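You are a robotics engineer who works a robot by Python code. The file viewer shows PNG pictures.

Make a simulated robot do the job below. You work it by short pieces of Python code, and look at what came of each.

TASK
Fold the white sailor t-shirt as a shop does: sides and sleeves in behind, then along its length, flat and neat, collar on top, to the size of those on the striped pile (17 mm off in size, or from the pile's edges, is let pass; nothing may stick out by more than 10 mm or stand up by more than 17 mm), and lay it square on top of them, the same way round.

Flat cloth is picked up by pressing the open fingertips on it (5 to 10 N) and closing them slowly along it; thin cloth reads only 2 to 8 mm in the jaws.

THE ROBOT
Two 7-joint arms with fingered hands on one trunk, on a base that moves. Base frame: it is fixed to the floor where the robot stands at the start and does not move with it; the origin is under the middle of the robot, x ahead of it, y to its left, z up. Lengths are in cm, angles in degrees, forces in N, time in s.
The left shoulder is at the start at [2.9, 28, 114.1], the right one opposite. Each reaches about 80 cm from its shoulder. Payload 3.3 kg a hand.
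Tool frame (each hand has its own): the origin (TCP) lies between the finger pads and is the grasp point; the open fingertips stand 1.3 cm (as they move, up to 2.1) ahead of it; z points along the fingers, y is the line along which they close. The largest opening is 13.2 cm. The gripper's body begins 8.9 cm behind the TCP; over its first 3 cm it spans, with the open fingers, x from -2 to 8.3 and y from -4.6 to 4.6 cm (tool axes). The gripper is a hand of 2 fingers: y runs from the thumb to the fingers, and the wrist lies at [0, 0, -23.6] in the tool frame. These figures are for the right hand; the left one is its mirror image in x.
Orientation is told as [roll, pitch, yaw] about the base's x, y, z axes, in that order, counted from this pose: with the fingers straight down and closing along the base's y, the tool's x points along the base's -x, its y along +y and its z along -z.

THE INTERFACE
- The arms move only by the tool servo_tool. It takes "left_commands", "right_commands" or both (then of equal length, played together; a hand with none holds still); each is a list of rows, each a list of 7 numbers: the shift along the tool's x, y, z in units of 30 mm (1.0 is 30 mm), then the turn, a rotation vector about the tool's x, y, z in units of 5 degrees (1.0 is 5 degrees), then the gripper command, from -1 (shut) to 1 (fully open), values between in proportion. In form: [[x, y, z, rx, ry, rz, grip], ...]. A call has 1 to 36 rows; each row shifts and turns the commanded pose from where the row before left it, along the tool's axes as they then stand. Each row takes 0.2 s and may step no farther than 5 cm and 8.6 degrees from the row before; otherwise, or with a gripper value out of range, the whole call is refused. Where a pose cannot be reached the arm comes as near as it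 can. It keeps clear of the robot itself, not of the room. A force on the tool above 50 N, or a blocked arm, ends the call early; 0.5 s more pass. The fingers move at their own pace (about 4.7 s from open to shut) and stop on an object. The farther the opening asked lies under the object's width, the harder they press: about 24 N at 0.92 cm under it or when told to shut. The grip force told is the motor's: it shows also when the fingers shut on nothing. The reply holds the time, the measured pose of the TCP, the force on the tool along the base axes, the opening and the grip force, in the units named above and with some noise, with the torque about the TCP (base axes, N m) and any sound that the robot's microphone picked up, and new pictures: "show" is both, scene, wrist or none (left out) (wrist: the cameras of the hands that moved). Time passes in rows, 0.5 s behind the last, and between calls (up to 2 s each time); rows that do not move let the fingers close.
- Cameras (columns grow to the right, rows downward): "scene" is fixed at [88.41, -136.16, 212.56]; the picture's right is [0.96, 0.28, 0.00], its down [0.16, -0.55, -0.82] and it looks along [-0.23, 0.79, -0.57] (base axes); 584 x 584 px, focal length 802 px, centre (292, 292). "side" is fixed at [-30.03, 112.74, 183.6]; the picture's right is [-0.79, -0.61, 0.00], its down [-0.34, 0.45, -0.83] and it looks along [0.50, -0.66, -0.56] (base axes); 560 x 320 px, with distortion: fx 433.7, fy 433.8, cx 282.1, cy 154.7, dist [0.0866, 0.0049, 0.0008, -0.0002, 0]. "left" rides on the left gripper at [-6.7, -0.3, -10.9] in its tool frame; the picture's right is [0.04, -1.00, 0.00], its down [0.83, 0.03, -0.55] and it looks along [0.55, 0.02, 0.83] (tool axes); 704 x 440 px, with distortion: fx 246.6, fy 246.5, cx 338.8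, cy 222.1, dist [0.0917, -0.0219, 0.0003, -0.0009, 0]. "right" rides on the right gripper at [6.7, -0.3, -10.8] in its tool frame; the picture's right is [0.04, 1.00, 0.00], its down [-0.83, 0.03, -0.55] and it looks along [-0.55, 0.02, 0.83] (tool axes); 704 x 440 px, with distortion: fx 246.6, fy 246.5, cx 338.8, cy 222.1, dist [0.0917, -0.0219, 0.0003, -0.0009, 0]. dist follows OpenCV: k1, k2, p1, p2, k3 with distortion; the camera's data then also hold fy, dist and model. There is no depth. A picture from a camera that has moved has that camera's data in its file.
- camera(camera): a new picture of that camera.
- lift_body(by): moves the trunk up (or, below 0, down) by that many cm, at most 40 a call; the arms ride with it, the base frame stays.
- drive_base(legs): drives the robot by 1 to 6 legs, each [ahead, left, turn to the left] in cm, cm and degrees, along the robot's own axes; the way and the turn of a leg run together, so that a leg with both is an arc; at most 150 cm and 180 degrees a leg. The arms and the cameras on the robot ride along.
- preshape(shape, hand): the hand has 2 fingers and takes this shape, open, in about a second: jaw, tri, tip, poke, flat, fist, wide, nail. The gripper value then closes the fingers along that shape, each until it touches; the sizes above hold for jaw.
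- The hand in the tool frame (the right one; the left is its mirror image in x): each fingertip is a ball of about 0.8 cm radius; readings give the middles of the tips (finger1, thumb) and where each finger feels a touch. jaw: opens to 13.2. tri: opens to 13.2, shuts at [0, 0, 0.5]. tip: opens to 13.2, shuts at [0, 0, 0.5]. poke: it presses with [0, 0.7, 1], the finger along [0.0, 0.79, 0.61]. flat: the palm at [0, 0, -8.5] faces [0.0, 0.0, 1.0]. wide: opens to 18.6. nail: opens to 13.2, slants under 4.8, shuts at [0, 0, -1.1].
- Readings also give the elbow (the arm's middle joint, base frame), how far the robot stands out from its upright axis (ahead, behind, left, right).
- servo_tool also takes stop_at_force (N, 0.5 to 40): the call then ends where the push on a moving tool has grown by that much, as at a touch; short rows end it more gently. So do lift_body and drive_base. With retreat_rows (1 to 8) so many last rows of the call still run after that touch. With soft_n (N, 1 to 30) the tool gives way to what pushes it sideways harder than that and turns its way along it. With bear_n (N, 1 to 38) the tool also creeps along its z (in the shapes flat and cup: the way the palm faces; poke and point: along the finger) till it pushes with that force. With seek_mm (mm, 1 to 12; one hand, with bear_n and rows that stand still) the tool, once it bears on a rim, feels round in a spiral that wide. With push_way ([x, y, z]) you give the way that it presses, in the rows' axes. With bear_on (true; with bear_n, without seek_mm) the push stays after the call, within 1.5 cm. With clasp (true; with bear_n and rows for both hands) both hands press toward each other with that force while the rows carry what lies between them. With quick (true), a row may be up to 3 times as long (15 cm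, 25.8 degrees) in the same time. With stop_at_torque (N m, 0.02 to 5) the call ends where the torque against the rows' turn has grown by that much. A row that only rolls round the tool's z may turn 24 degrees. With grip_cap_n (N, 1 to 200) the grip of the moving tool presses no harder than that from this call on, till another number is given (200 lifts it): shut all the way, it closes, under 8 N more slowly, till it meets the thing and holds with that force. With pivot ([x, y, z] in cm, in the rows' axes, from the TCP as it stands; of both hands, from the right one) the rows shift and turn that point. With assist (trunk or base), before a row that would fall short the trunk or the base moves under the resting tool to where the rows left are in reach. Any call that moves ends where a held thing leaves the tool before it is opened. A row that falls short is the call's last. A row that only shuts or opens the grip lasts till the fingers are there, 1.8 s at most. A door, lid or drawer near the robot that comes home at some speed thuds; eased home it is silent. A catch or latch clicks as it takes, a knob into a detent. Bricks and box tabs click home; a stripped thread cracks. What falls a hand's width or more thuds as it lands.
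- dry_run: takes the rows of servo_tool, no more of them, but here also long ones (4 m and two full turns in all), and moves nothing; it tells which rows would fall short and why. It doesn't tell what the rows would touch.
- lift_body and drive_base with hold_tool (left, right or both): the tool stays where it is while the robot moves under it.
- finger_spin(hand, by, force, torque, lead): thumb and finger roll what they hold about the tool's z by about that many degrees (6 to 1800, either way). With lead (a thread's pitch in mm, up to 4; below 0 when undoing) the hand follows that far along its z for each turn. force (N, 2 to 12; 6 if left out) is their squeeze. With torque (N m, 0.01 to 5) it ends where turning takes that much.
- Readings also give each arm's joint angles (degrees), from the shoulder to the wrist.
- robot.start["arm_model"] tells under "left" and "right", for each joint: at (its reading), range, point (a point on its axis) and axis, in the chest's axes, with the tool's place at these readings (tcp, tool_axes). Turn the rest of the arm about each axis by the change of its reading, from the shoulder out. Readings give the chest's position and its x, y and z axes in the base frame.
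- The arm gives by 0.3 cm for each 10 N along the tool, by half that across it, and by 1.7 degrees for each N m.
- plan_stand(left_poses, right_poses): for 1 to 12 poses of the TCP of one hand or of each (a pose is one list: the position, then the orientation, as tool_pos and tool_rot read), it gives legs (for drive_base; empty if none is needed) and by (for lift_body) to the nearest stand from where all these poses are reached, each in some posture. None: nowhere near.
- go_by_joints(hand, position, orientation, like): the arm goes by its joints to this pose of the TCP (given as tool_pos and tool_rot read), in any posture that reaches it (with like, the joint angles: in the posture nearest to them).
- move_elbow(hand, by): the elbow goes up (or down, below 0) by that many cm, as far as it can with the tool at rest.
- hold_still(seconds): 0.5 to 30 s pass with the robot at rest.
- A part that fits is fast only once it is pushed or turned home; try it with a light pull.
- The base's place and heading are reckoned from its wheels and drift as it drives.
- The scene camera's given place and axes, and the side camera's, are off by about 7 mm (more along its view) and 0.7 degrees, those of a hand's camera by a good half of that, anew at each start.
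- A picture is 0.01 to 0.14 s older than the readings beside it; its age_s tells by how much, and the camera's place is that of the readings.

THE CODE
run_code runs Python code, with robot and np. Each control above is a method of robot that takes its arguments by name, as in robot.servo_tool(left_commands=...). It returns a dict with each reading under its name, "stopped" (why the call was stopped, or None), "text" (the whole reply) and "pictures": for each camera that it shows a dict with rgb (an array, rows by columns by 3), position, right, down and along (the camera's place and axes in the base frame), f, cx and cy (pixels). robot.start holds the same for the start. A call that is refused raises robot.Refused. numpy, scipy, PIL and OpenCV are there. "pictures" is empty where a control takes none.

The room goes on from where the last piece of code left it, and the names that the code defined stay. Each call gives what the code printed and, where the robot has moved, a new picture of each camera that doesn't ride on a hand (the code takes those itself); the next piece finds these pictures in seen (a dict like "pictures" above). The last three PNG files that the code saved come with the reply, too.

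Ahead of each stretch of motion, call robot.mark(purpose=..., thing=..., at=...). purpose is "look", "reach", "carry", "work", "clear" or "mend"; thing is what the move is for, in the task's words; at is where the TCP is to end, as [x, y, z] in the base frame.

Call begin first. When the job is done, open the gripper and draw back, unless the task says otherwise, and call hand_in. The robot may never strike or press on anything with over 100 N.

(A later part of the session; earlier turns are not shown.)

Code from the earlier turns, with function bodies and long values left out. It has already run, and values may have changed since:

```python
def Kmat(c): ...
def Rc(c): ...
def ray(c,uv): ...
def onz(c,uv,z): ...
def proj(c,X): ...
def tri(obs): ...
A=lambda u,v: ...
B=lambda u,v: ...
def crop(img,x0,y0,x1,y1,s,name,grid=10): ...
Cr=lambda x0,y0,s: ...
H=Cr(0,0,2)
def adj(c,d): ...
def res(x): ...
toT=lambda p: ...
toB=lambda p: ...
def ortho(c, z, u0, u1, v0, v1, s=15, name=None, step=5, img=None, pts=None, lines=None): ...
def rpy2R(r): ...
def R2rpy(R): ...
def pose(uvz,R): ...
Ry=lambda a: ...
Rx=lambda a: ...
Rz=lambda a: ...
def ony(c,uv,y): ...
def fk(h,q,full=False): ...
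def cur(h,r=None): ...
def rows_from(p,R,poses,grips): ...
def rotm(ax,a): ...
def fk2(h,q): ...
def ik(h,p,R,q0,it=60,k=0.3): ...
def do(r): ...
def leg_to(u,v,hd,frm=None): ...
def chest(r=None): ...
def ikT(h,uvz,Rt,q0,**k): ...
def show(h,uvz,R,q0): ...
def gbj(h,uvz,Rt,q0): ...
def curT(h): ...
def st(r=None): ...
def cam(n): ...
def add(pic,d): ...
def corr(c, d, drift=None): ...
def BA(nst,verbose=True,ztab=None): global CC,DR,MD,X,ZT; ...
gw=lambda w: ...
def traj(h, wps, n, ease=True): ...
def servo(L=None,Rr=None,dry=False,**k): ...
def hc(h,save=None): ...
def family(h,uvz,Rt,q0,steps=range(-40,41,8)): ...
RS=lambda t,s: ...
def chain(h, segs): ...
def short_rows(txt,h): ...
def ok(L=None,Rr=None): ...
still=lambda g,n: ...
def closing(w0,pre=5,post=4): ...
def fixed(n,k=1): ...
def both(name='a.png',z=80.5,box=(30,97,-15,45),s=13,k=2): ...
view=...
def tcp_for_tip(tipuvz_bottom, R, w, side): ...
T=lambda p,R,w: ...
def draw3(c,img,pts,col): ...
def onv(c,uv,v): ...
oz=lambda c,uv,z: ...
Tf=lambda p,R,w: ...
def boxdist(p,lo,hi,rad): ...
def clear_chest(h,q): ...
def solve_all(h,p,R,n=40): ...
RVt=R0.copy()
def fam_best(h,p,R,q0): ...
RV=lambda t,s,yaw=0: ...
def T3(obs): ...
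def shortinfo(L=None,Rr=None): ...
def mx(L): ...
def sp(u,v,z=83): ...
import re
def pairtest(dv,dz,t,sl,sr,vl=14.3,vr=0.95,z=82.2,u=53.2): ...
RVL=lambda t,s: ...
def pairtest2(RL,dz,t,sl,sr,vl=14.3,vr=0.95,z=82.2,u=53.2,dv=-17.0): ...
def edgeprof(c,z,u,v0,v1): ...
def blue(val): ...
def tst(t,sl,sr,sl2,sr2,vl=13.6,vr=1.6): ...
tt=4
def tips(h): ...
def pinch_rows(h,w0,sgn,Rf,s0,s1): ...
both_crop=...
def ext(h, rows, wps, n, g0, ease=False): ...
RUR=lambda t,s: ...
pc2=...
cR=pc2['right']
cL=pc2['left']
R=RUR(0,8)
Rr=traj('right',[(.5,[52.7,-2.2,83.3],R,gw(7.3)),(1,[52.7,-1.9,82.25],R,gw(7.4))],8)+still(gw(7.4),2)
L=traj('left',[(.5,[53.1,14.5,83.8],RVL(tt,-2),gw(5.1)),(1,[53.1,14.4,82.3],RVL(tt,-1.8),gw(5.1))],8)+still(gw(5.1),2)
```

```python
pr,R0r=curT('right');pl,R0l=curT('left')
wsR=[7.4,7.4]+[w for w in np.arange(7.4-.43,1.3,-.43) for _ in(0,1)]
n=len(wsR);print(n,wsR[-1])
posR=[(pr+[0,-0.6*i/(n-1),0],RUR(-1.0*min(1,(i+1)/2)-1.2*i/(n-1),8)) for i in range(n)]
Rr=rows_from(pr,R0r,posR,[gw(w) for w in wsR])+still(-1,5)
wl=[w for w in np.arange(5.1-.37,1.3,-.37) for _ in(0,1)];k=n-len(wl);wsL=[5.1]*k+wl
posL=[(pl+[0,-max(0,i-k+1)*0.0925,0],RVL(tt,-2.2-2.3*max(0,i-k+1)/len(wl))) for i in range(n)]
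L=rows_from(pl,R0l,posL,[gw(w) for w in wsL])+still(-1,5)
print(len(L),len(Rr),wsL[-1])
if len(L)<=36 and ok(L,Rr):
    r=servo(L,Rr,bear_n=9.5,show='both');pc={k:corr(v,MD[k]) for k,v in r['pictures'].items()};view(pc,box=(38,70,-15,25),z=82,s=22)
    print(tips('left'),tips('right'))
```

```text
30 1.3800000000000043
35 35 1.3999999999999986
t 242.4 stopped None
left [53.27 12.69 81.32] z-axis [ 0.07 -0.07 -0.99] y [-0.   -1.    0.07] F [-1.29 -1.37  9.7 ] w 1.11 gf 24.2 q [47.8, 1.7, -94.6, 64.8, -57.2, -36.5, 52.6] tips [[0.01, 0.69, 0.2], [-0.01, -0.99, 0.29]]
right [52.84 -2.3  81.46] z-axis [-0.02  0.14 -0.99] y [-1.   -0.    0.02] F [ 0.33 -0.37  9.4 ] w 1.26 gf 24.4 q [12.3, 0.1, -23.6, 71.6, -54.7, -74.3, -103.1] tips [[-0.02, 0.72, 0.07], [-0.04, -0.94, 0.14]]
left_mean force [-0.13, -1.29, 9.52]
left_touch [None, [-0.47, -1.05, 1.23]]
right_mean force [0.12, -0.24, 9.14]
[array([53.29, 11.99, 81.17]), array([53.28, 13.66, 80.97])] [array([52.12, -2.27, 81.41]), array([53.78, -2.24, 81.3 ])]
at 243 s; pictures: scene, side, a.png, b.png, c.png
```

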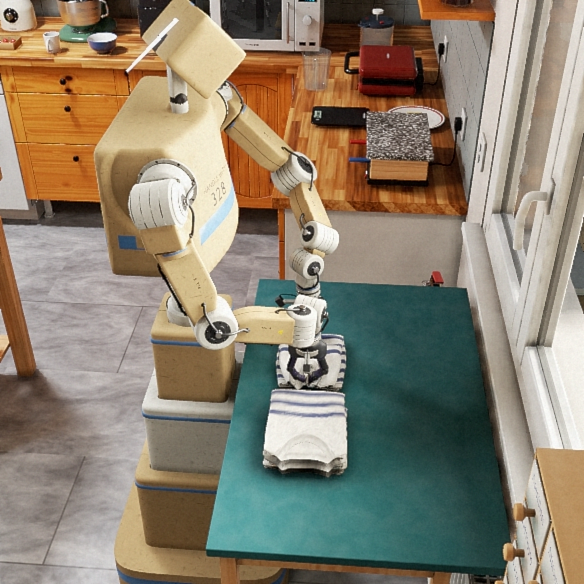

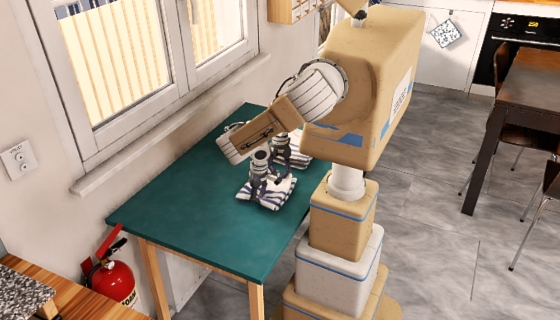

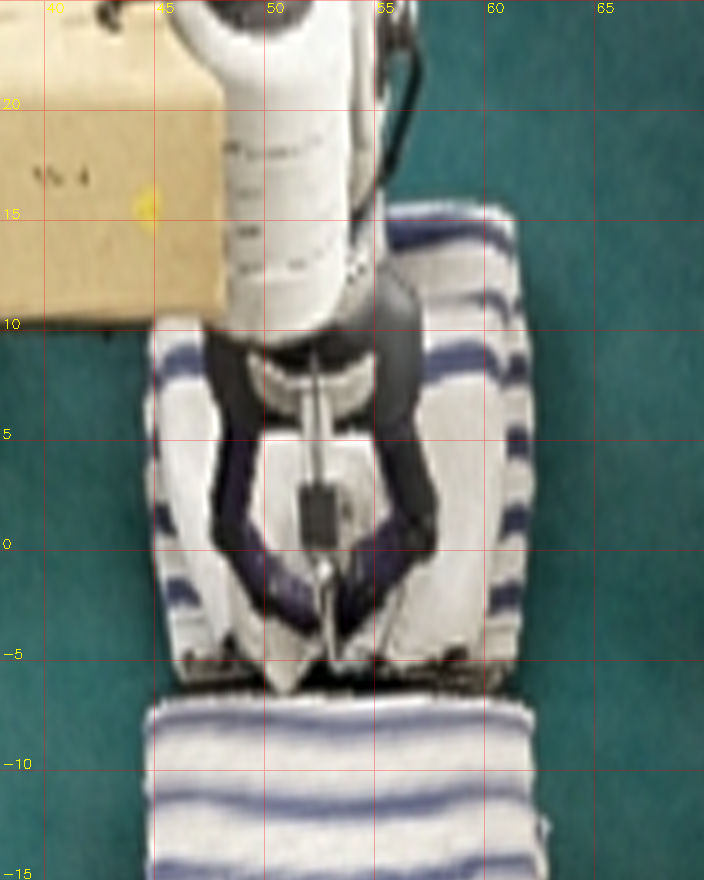

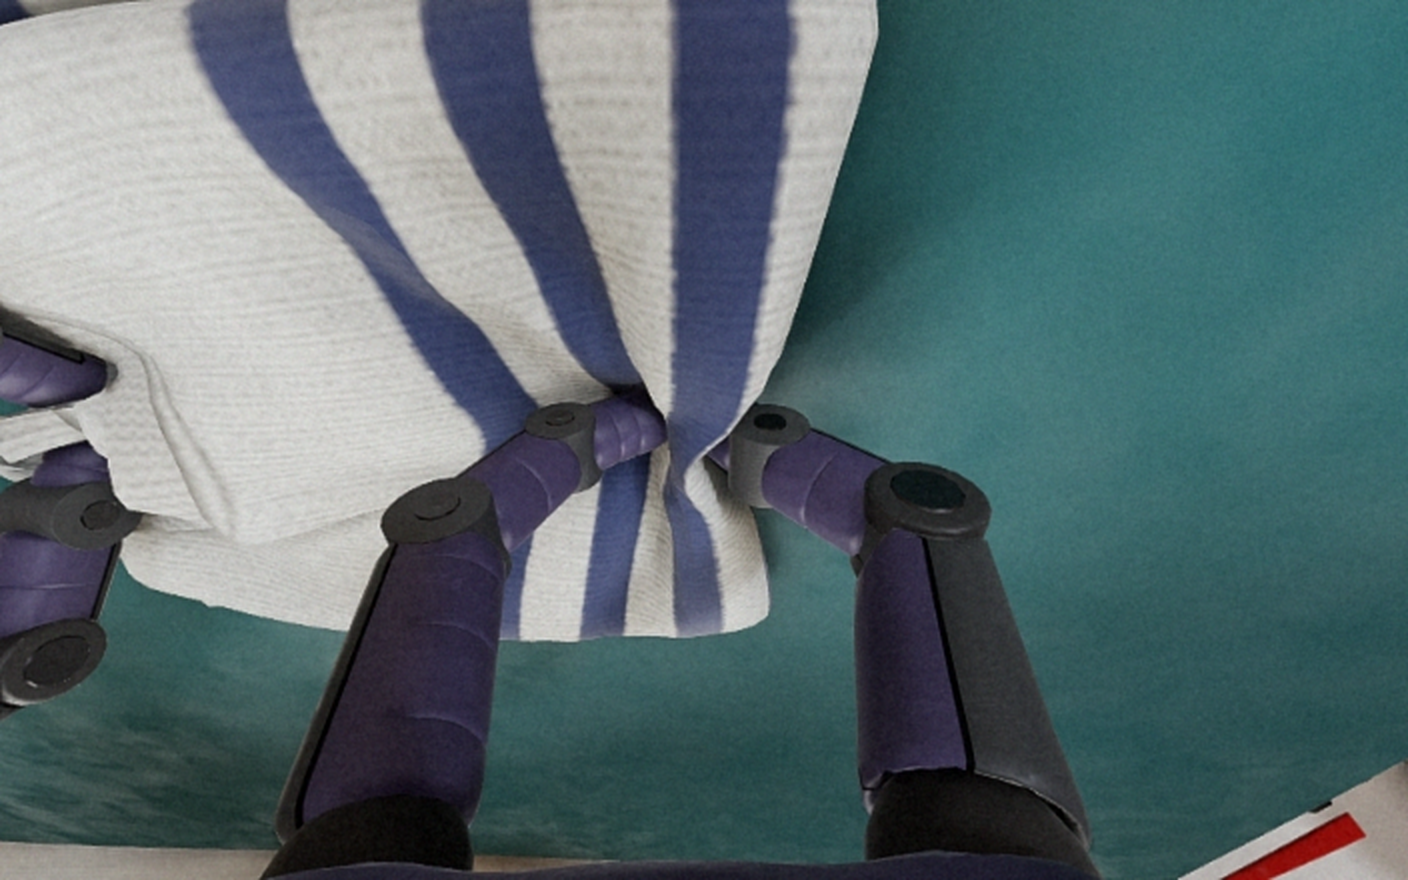

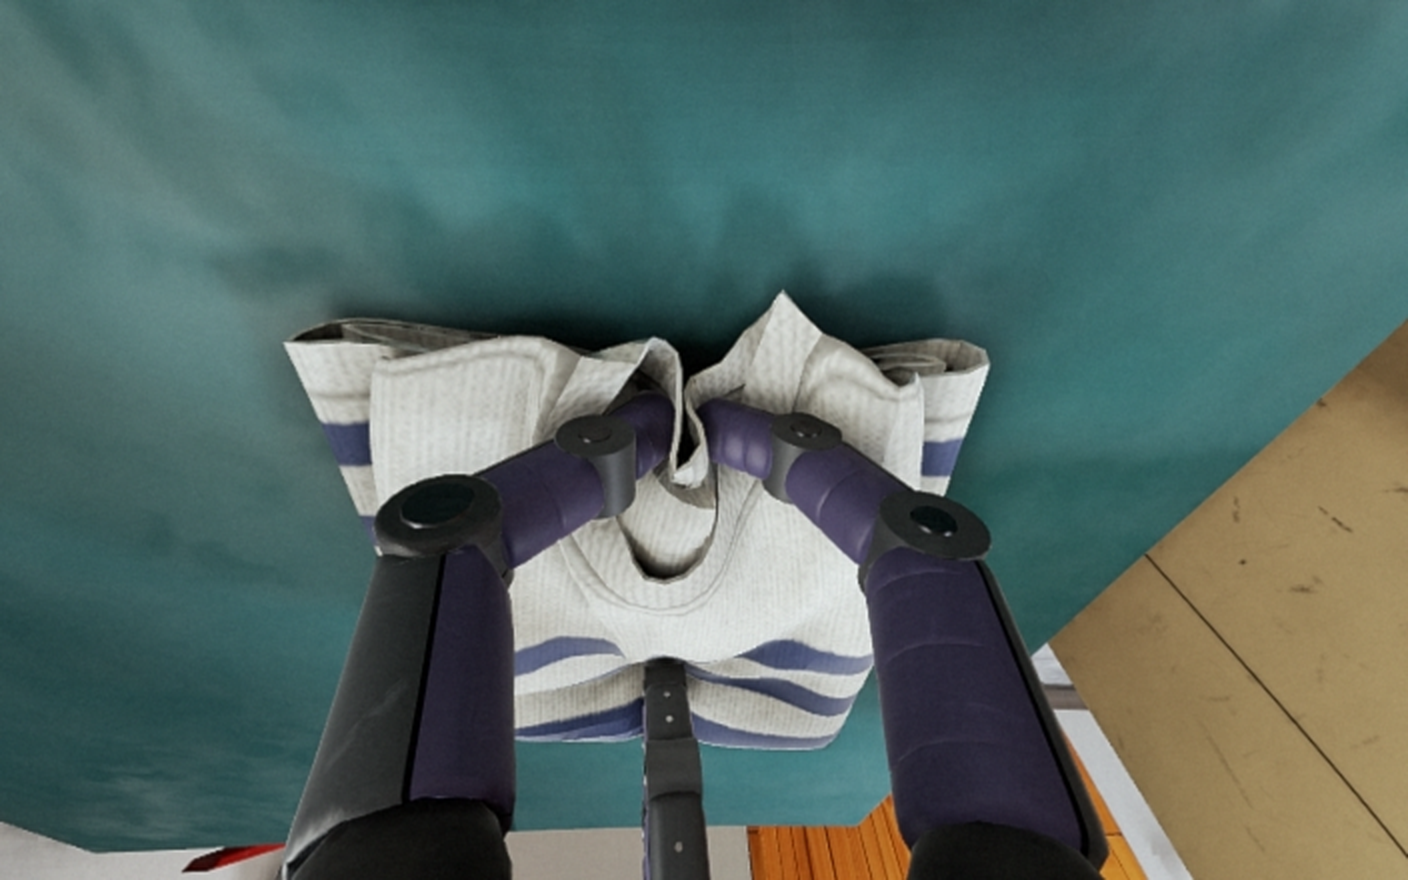

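```python
R=RUR(-1,8)
Rr=traj('right',[(.15,[52.8,-2.3,82.05],R,gw(1.6)),(1,[52.7,-2.2,82.15],R,gw(7.6))],16,ease=False)
for i,x in enumerate(Rr): x[6]=gw(1.5+(7.6-1.5)*i/15)
Rr=ext('right',Rr,[(.3,[52.7,-2.3,82.3],R,gw(7.6)),(.6,[52.7,-3.2,84],R,gw(6.6)),(1,[52.8,-4,88],RUR(0,8),gw(5))],9,gw(7.6))
if ok(None,Rr):
    robot.mark(purpose='mend',thing='collar of the white sailor t-shirt',at=list(map(float,toB([52.8,-4,88]))))
    r=servo(None,Rr,show='both');pc2={k:corr(v,MD[k]) for k,v in r['pictures'].items()};pc2['side']=fixed('side');view(pc2,box=(38,70,-15,25),z=82,s=22)
```

```text
t 254.0 stopped None
left [53.28 12.68 81.32] z-axis [ 0.07 -0.07 -0.99] y [-0.   -1.    0.07] F [-1.08 -0.8   9.6 ] w 1.11 gf 23.6 q [47.9, 1.7, -94.6, 64.8, -57.2, -36.5, 52.6] tips [[0.01, 0.69, 0.2], [-0.01, -0.99, 0.29]]
right [52.69 -4.06 87.7 ] z-axis [-0.01  0.14 -0.99] y [-1.   -0.    0.01] F [-0.27  0.16  0.3 ] w 4.86 gf 0.0 q [-1.3, -10.7, -9.2, 95.8, -27.9, -95.8, -143.5] tips [[0.0, 3.23, 0.53], [-0.02, -3.28, 0.45]]
left_touch [None, [-0.54, -1.08, 1.19]]
at 254 s; pictures: scene, side, a.png, c.png
```

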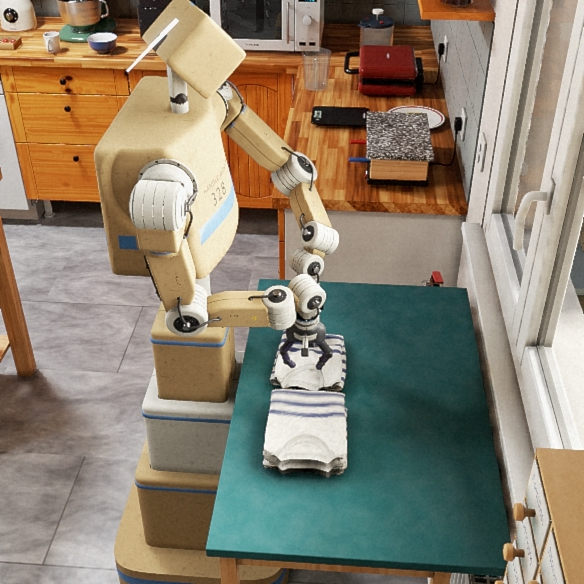

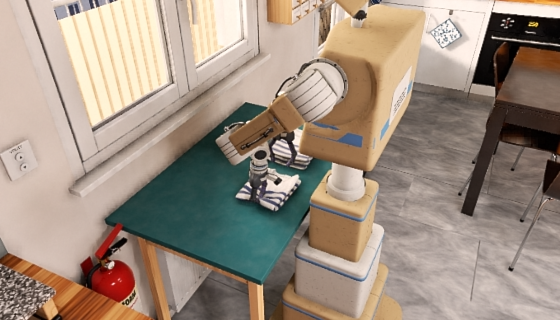

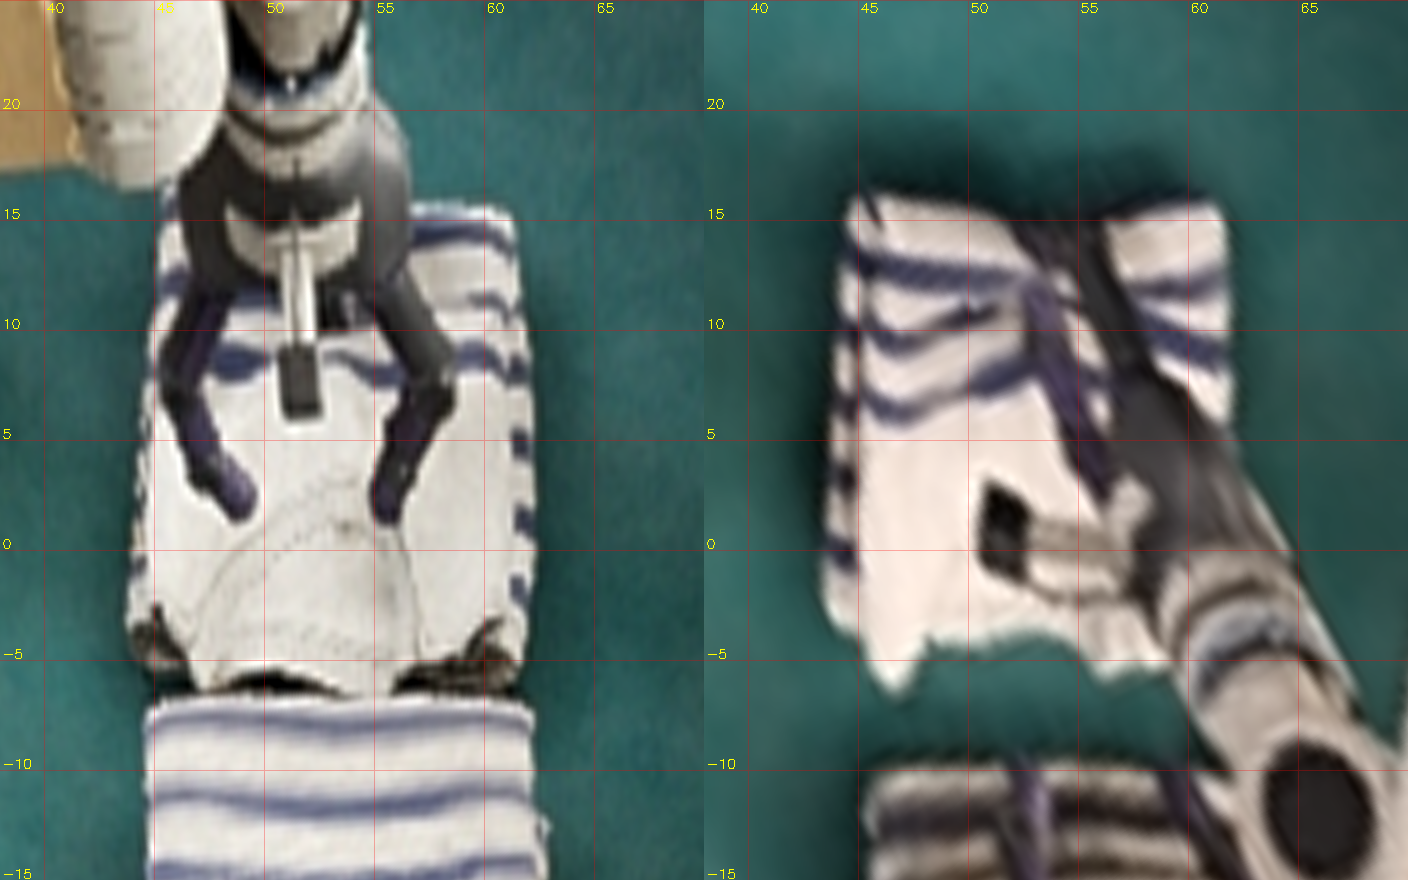

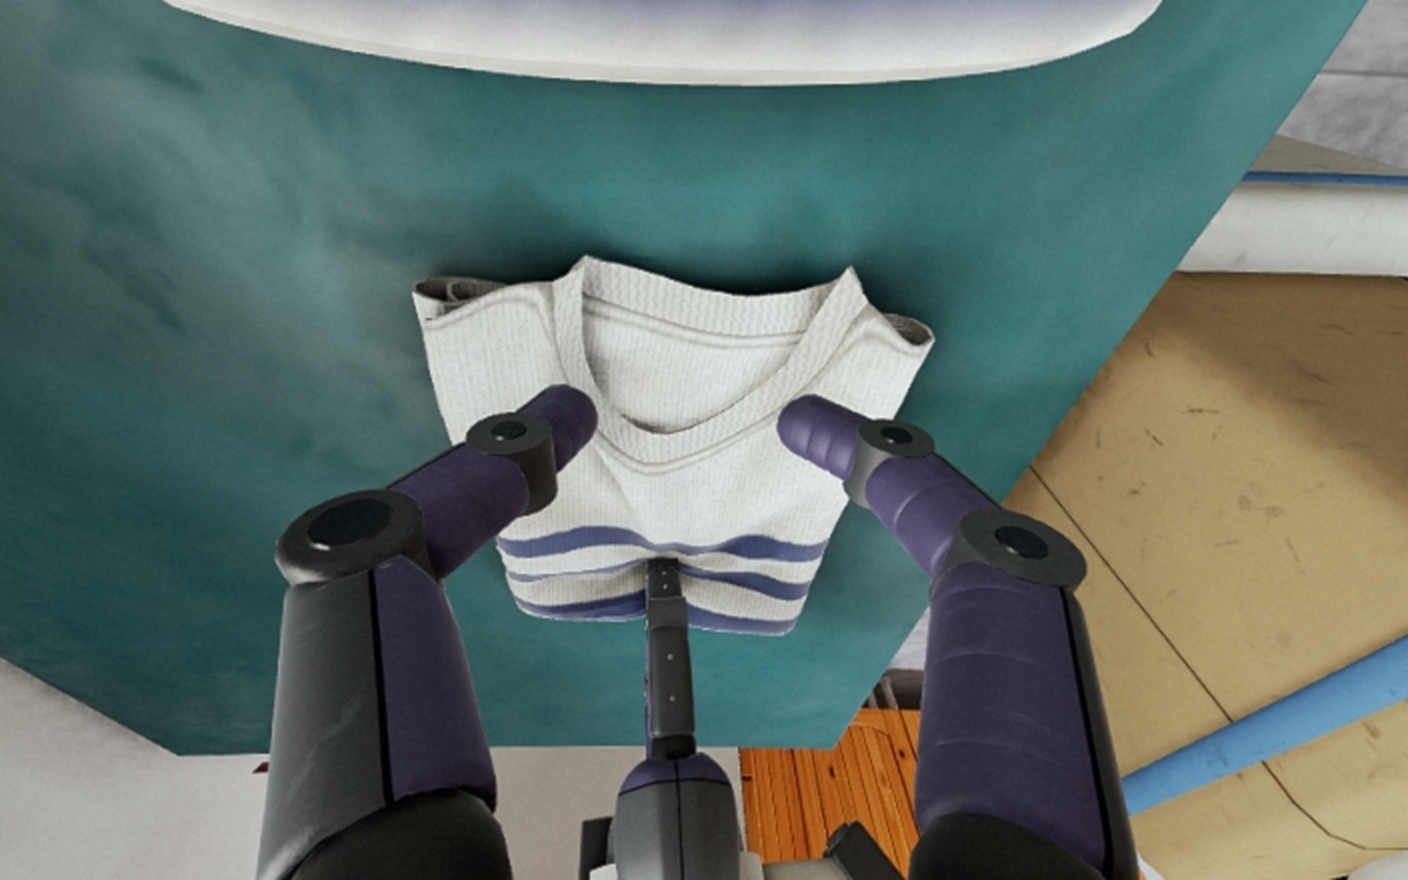

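```python
L=traj('left',[(.4,[53.2,13.8,86.5],RVL(tt,-6),-1),(1,[53.2,18.0,93],RVL(tt,-10),-1)],14)
for x in L:x[6]=-1
if ok(L):
    robot.mark(purpose='carry',thing='folded white sailor t-shirt',at=list(map(float,toB([53.2,18,93]))))
    r=servo(L,show='both');pc={k:corr(v,MD[k]) for k,v in r['pictures'].items()};pc['side']=fixed('side');pc['right']=hc('right')
    view(pc);both_crop([53,10,86])
```

```text
t 257.9 stopped None
left [53.12 17.92 92.75] z-axis [ 0.07 -0.18 -0.98] y [ 0.01 -0.98  0.18] F [-0.65 -2.73  1.6 ] w 0.99 gf 24.0 q [60.4, 21.3, -90.9, 103.1, -71.8, -31.4, 74.8] tips [[0.01, 0.69, 0.2], [-0.01, -0.99, 0.29]]
right [52.7  -3.94 87.66] z-axis [-0.01  0.14 -0.99] y [-1.   -0.    0.01] F [0.12 0.08 0.4 ] w 4.98 gf 0.0 q [-1.3, -10.7, -9.4, 95.8, -27.9, -95.8, -143.3] tips [[0.0, 3.22, 0.5], [-0.02, -3.28, 0.45]]
at 260 s; pictures: scene, side, b.png, c.png, a.png
```

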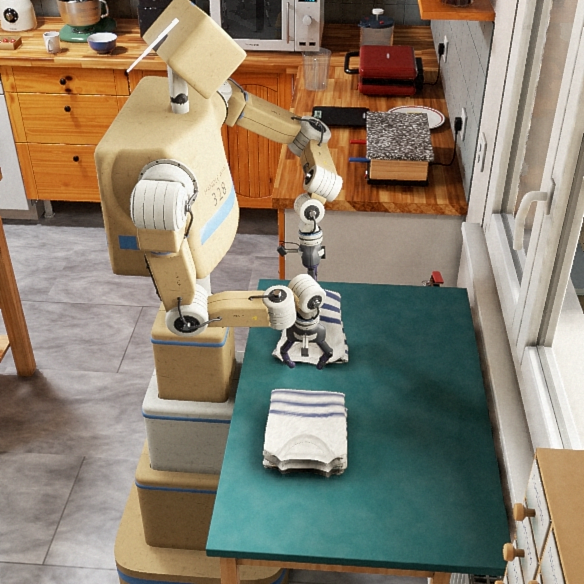

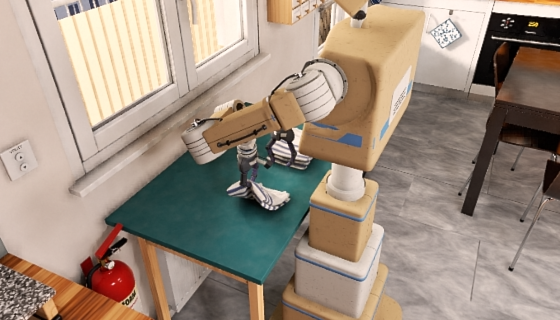

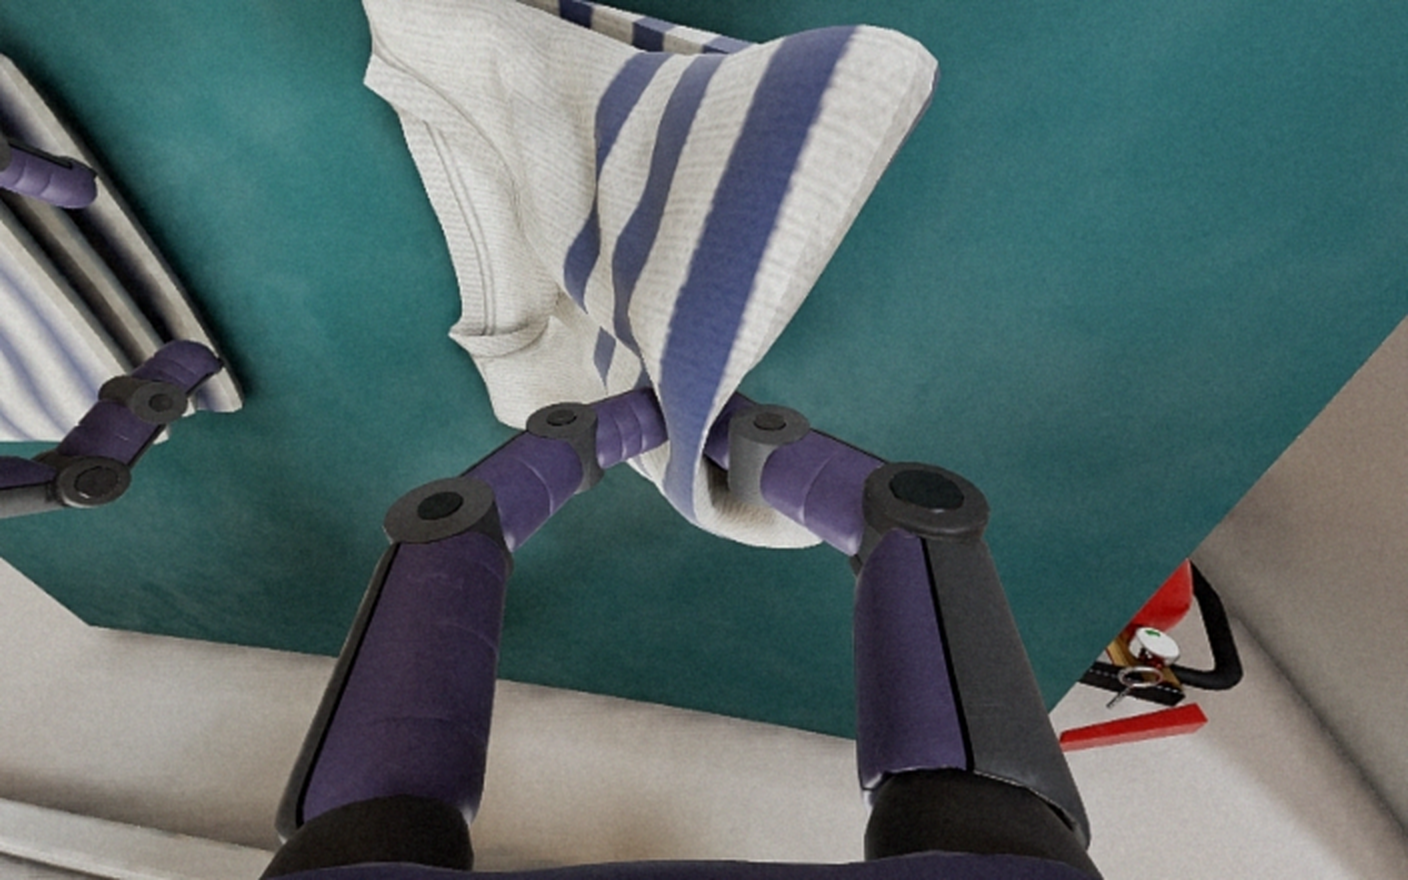

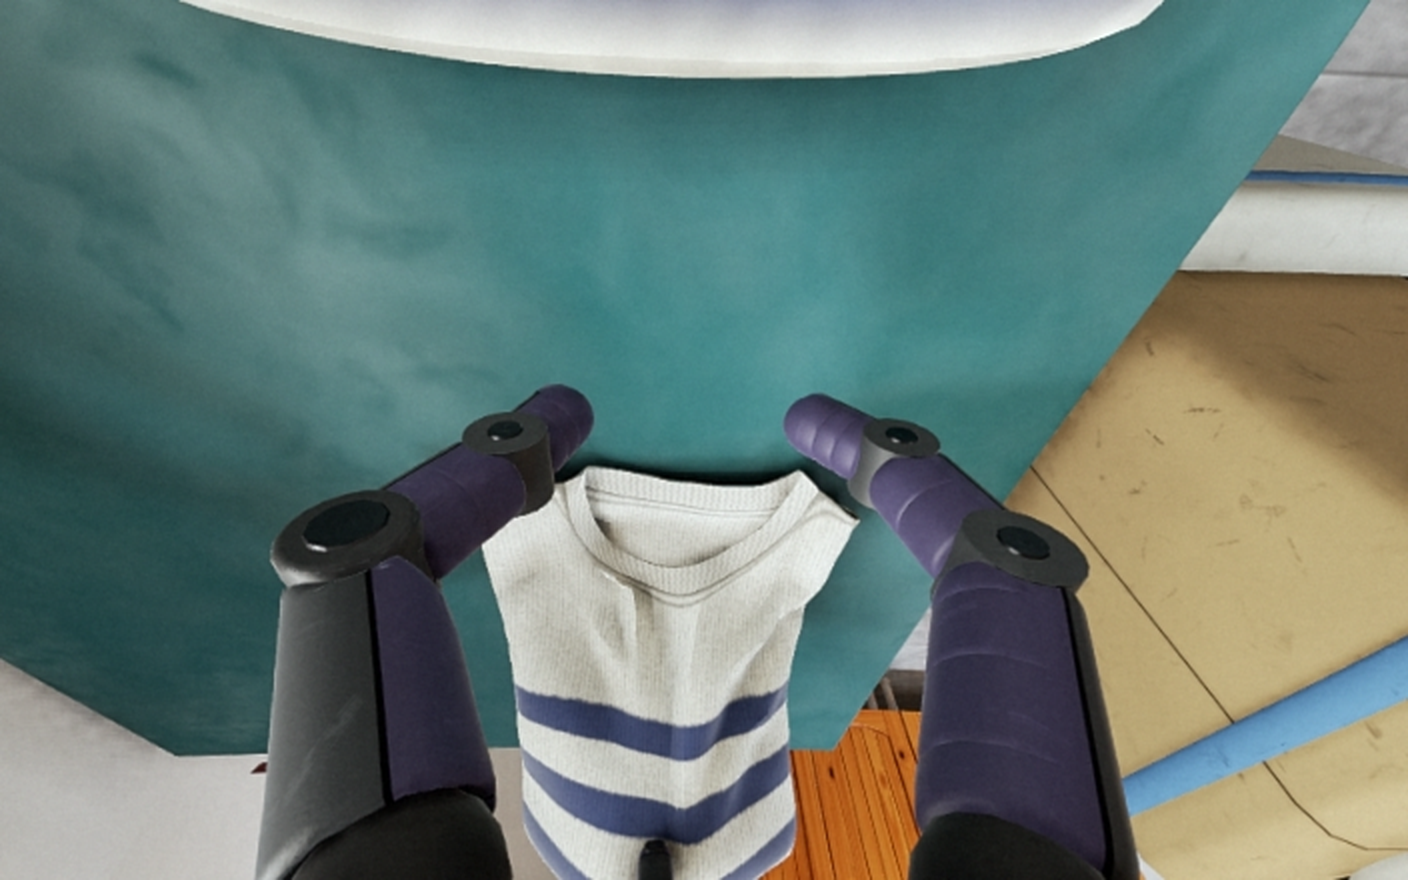

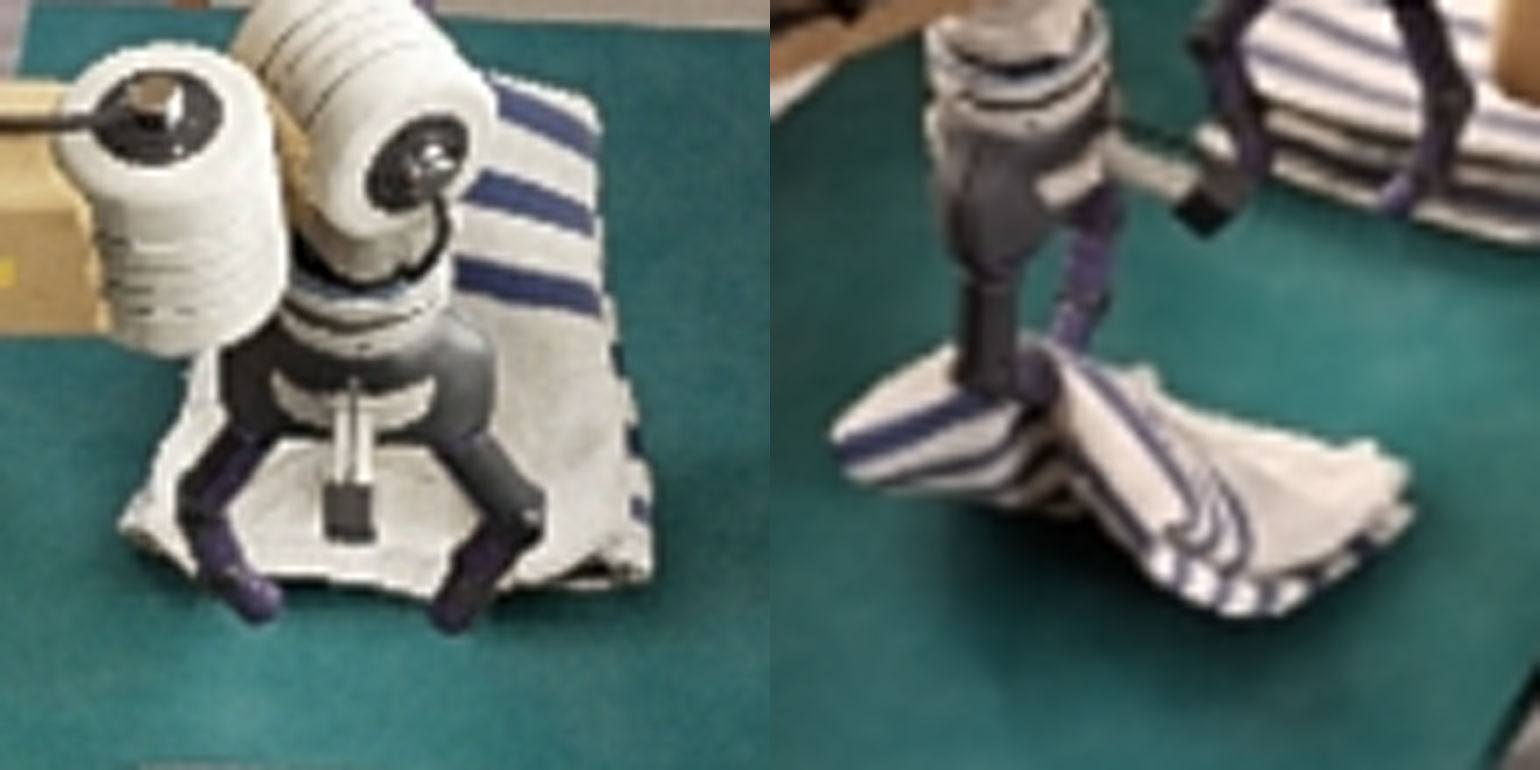

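```python
def lt(x,y,z,t,s):
    ub,vb=23.05,7.6
    L=chain('left',[((53.2,16,96),RVL(4,-10)),((ub+x,vb+max(y,6)+4,z),RVL(t,s*.7)),((ub+x,vb+y,z),RVL(t,s))])
    Rr=chain('right',[((50,-14,93),RUR(4,8)),((48,-28,94),RUR(6,0)),((48,-30,94),RUR(6,0))])
    return re.sub(r'another posture.*?(\||$)',r'\1',shortinfo(L,Rr))
for a in((30.8,-9.5,101,4,-15),(30.8,-9.5,101,4,-30),(30.8,-9.5,101,4,-45),(45.5,14,101,4,-8),(45.5,10,101,4,-8)):
    print(a,lt(*a))
```

```text
(30.8, -9.5, 101, 4, -15) right hand would fall short: row 1, 2, 3 (row 1: the arm would meet the robot's body; short by 1.2 cm and 0.0 degrees; 
(30.8, -9.5, 101, 4, -30) right hand would fall short: row 1, 2, 3 (row 1: the arm would meet the robot's body; short by 1.2 cm and 0.0 degrees; 
(30.8, -9.5, 101, 4, -45) right hand would fall short: row 1, 2, 3 (row 1: the arm would meet the robot's body; short by 1.2 cm and 0.0 degrees; 
(45.5, 14, 101, 4, -8) right hand would fall short: row 1, 2, 3 (row 1: the arm would meet the robot's body; short by 1.2 cm and 0.0 degrees; 
(45.5, 10, 101, 4, -8) right hand would fall short: row 1, 2, 3 (row 1: the arm would meet the robot's body; short by 1.2 cm and 0.0 degrees;
at 264 s; pictures: scene, side
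```

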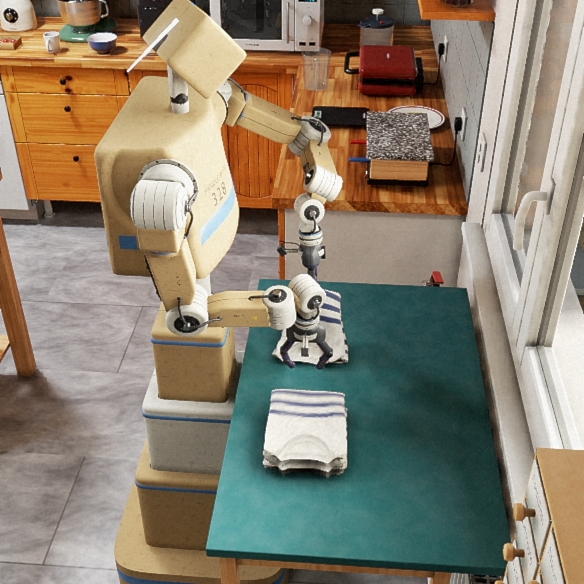

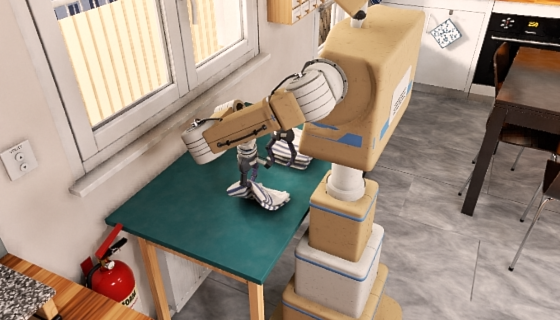

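```python
robot.mark(purpose='carry',thing='folded white sailor t-shirt',at=list(map(float,toB([53.9,-30,109]))))
r=do(robot.lift_body(by=8.4));st(r)
pr,_=curT('right');pl,_=curT('left')
L=traj('left',[(.5,[53.4,15,105.5],RVL(tt,-6),-1),(1,[53.6,11,109],RVL(tt,-4),-1)],14)
for x in L:x[6]=-1
Rr=traj('right',[(.5,[52.7,-13,pr[2]],RUR(0,4),gw(4)),(1,[52.7,-23,pr[2]],RUR(0,0),gw(3))],14)
good=ok(L,Rr)
if good:
    r=servo(L,Rr,show='both');pc={k:corr(v,MD[k]) for k,v in r['pictures'].items()};pc['side']=fixed('side')
    view(pc);both_crop([53,11,97])
```

```text
t 265.8 stopped the arm was blocked (arm near the robot's body); the commanded pose is now the measured one
left [53.28 17.93 94.11] z-axis [ 0.07 -0.18 -0.98] y [ 0.01 -0.98  0.18] F [-0.71 -3.02  2.  ] w 0.99 gf 24.3 q [58.3, 21.4, -87.4, 102.8, -74.4, -32.5, 74.0] tips [[0.01, 0.69, 0.2], [-0.01, -0.99, 0.29]]
right [52.8  -3.95 88.94] z-axis [-0.01  0.14 -0.99] y [-1.   -0.    0.01] F [0.02 0.1  0.2 ] w 4.98 gf 0.1 q [-1.3, -10.7, -9.6, 96.1, -26.8, -96.0, -144.2] tips [[0.0, 3.22, 0.5], [-0.02, -3.28, 0.45]]
t 269.6 stopped None
left [ 53.45  10.85 108.97] z-axis [ 0.07 -0.07 -0.99] y [ 0.   -1.    0.07] F [-0.92 -2.57  1.8 ] w 0.99 gf 24.2 q [100.9, -0.8, -104.2, 108.6, -70.2, 0.5, 109.4] tips [[0.01, 0.69, 0.2], [-0.01, -0.99, 0.29]]
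right [ 52.69 -23.14  88.88] z-axis [-0.  0. -1.] y [-1. -0.  0.] F [-0.14 -0.18  0.  ] w 2.97 gf 0.1 q [-1.5, -7.2, 20.1, 102.5, -35.8, -100.3, -165.4] tips [[-0.01, 2.29, 0.48], [-0.01, -2.37, 0.43]]
at 271 s; pictures: scene, side, b.png, c.png, a.png
```

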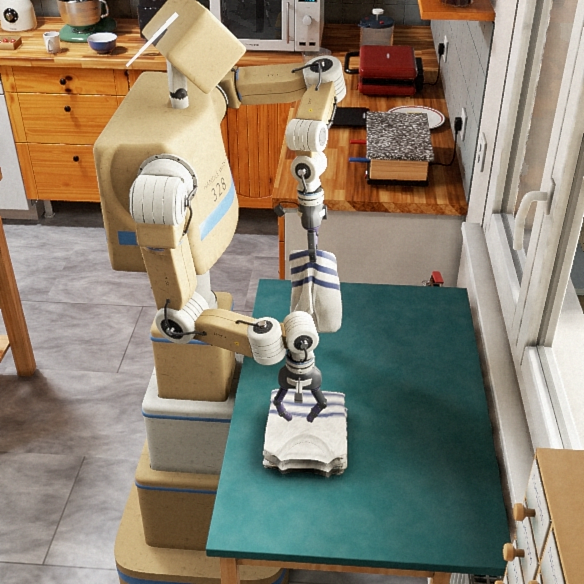

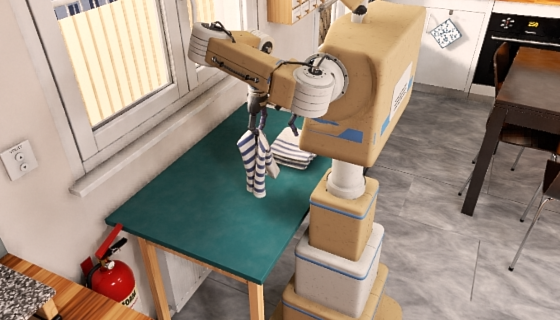

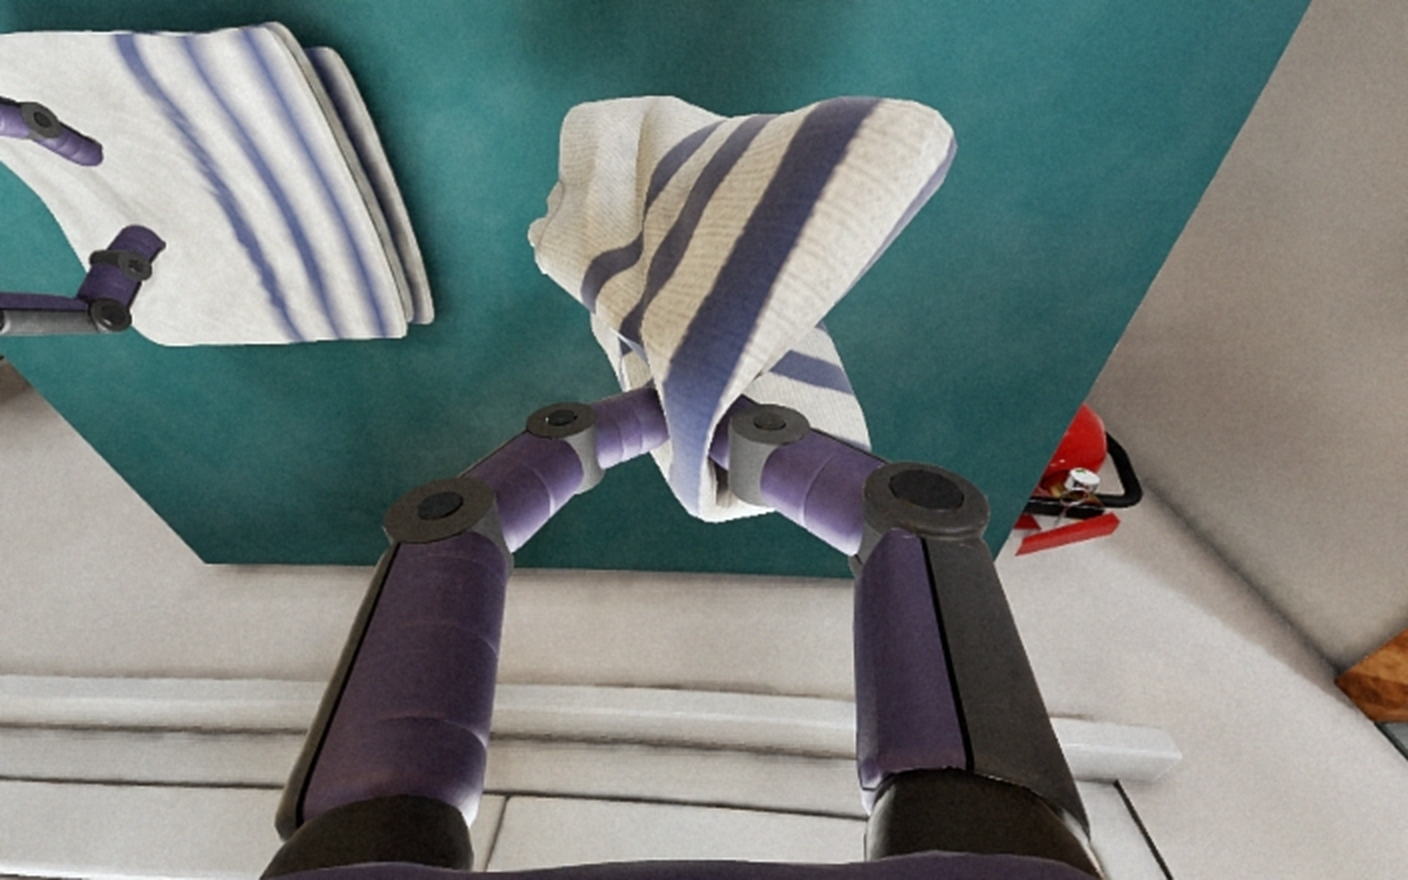

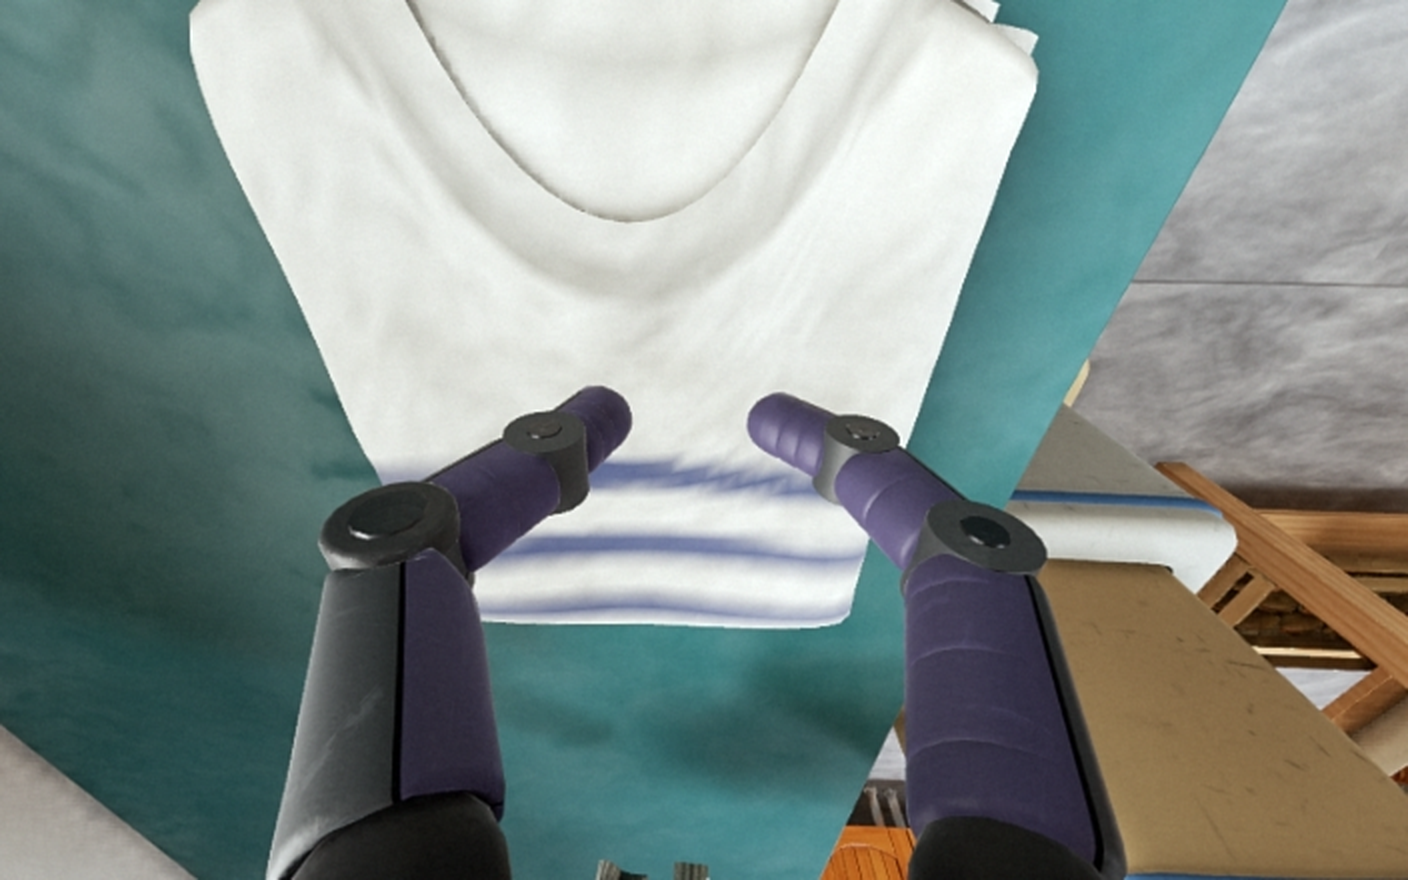

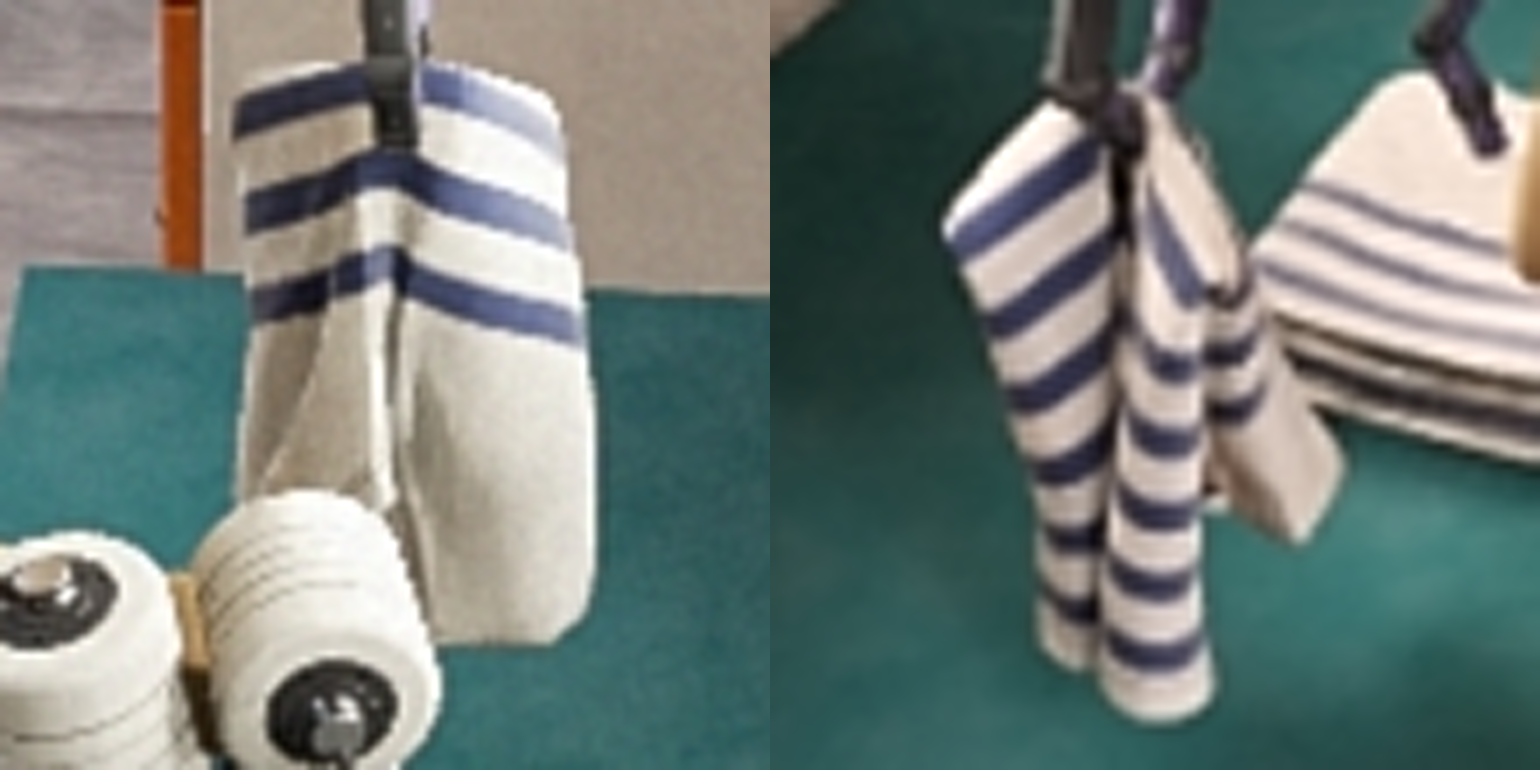

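```python
robot.mark(purpose='mend',thing='hanging white sailor t-shirt, closed up about its middle',at=list(map(float,toB([53.4,-3,95]))))
r=do(robot.lift_body(by=7,hold_tool='left'));st(r);print(r['trunk travel left (down, up)'] if 'trunk travel left (down, up)' in r else '')
if not r['stopped']:
    Rr=traj('right',[(.5,[53.2,-13,96],RUR(0,30),gw(2.5)),(1,[53.4,-3,95],RUR(0,58),gw(2))],14)
    print(mx(Rr))
    if ok(None,Rr):
        r=servo(None,Rr,show='both');pc={k:corr(v,MD[k]) for k,v in r['pictures'].items()};pc['side']=fixed('side')
        view(pc);both_crop([53,11,97])
```

```text
t 272.4 stopped None
left [ 53.47  10.83 108.91] z-axis [ 0.07 -0.07 -1.  ] y [ 0.   -1.    0.07] F [-1.22 -2.51  1.9 ] w 0.99 gf 23.9 q [91.9, -3.4, -112.1, 101.8, -65.2, -7.5, 104.4] tips [[0.01, 0.69, 0.2], [-0.01, -0.99, 0.29]]
right [ 52.64 -23.09  95.85] z-axis [-0.  0. -1.] y [-1. -0.  0.] F [-0.02 -0.1   0.4 ] w 2.97 gf 0.2 q [1.2, -9.8, 26.8, 100.7, -51.8, -101.6, -156.0] tips [[-0.01, 2.29, 0.48], [-0.01, -2.37, 0.43]]
[-75.5, 0.6]
(2.27, 6.57)
right hand would fall short: row 3, 4, 5, 6, 7, 8, 9, 10, 11, 12, 14 (row 3: the arm would meet the robot's body; short by 1.1 cm and 3.0 degrees; another posture of the arm reaches the last pose; with assist the robot looks for a place from which the rows are in reach)
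right fingertips at the last pose, as now bent (base frame): [[50.7, 7.5, 94.8], [55.2, 8.4, 94.8]]
at 273 s; pictures: scene, side
```

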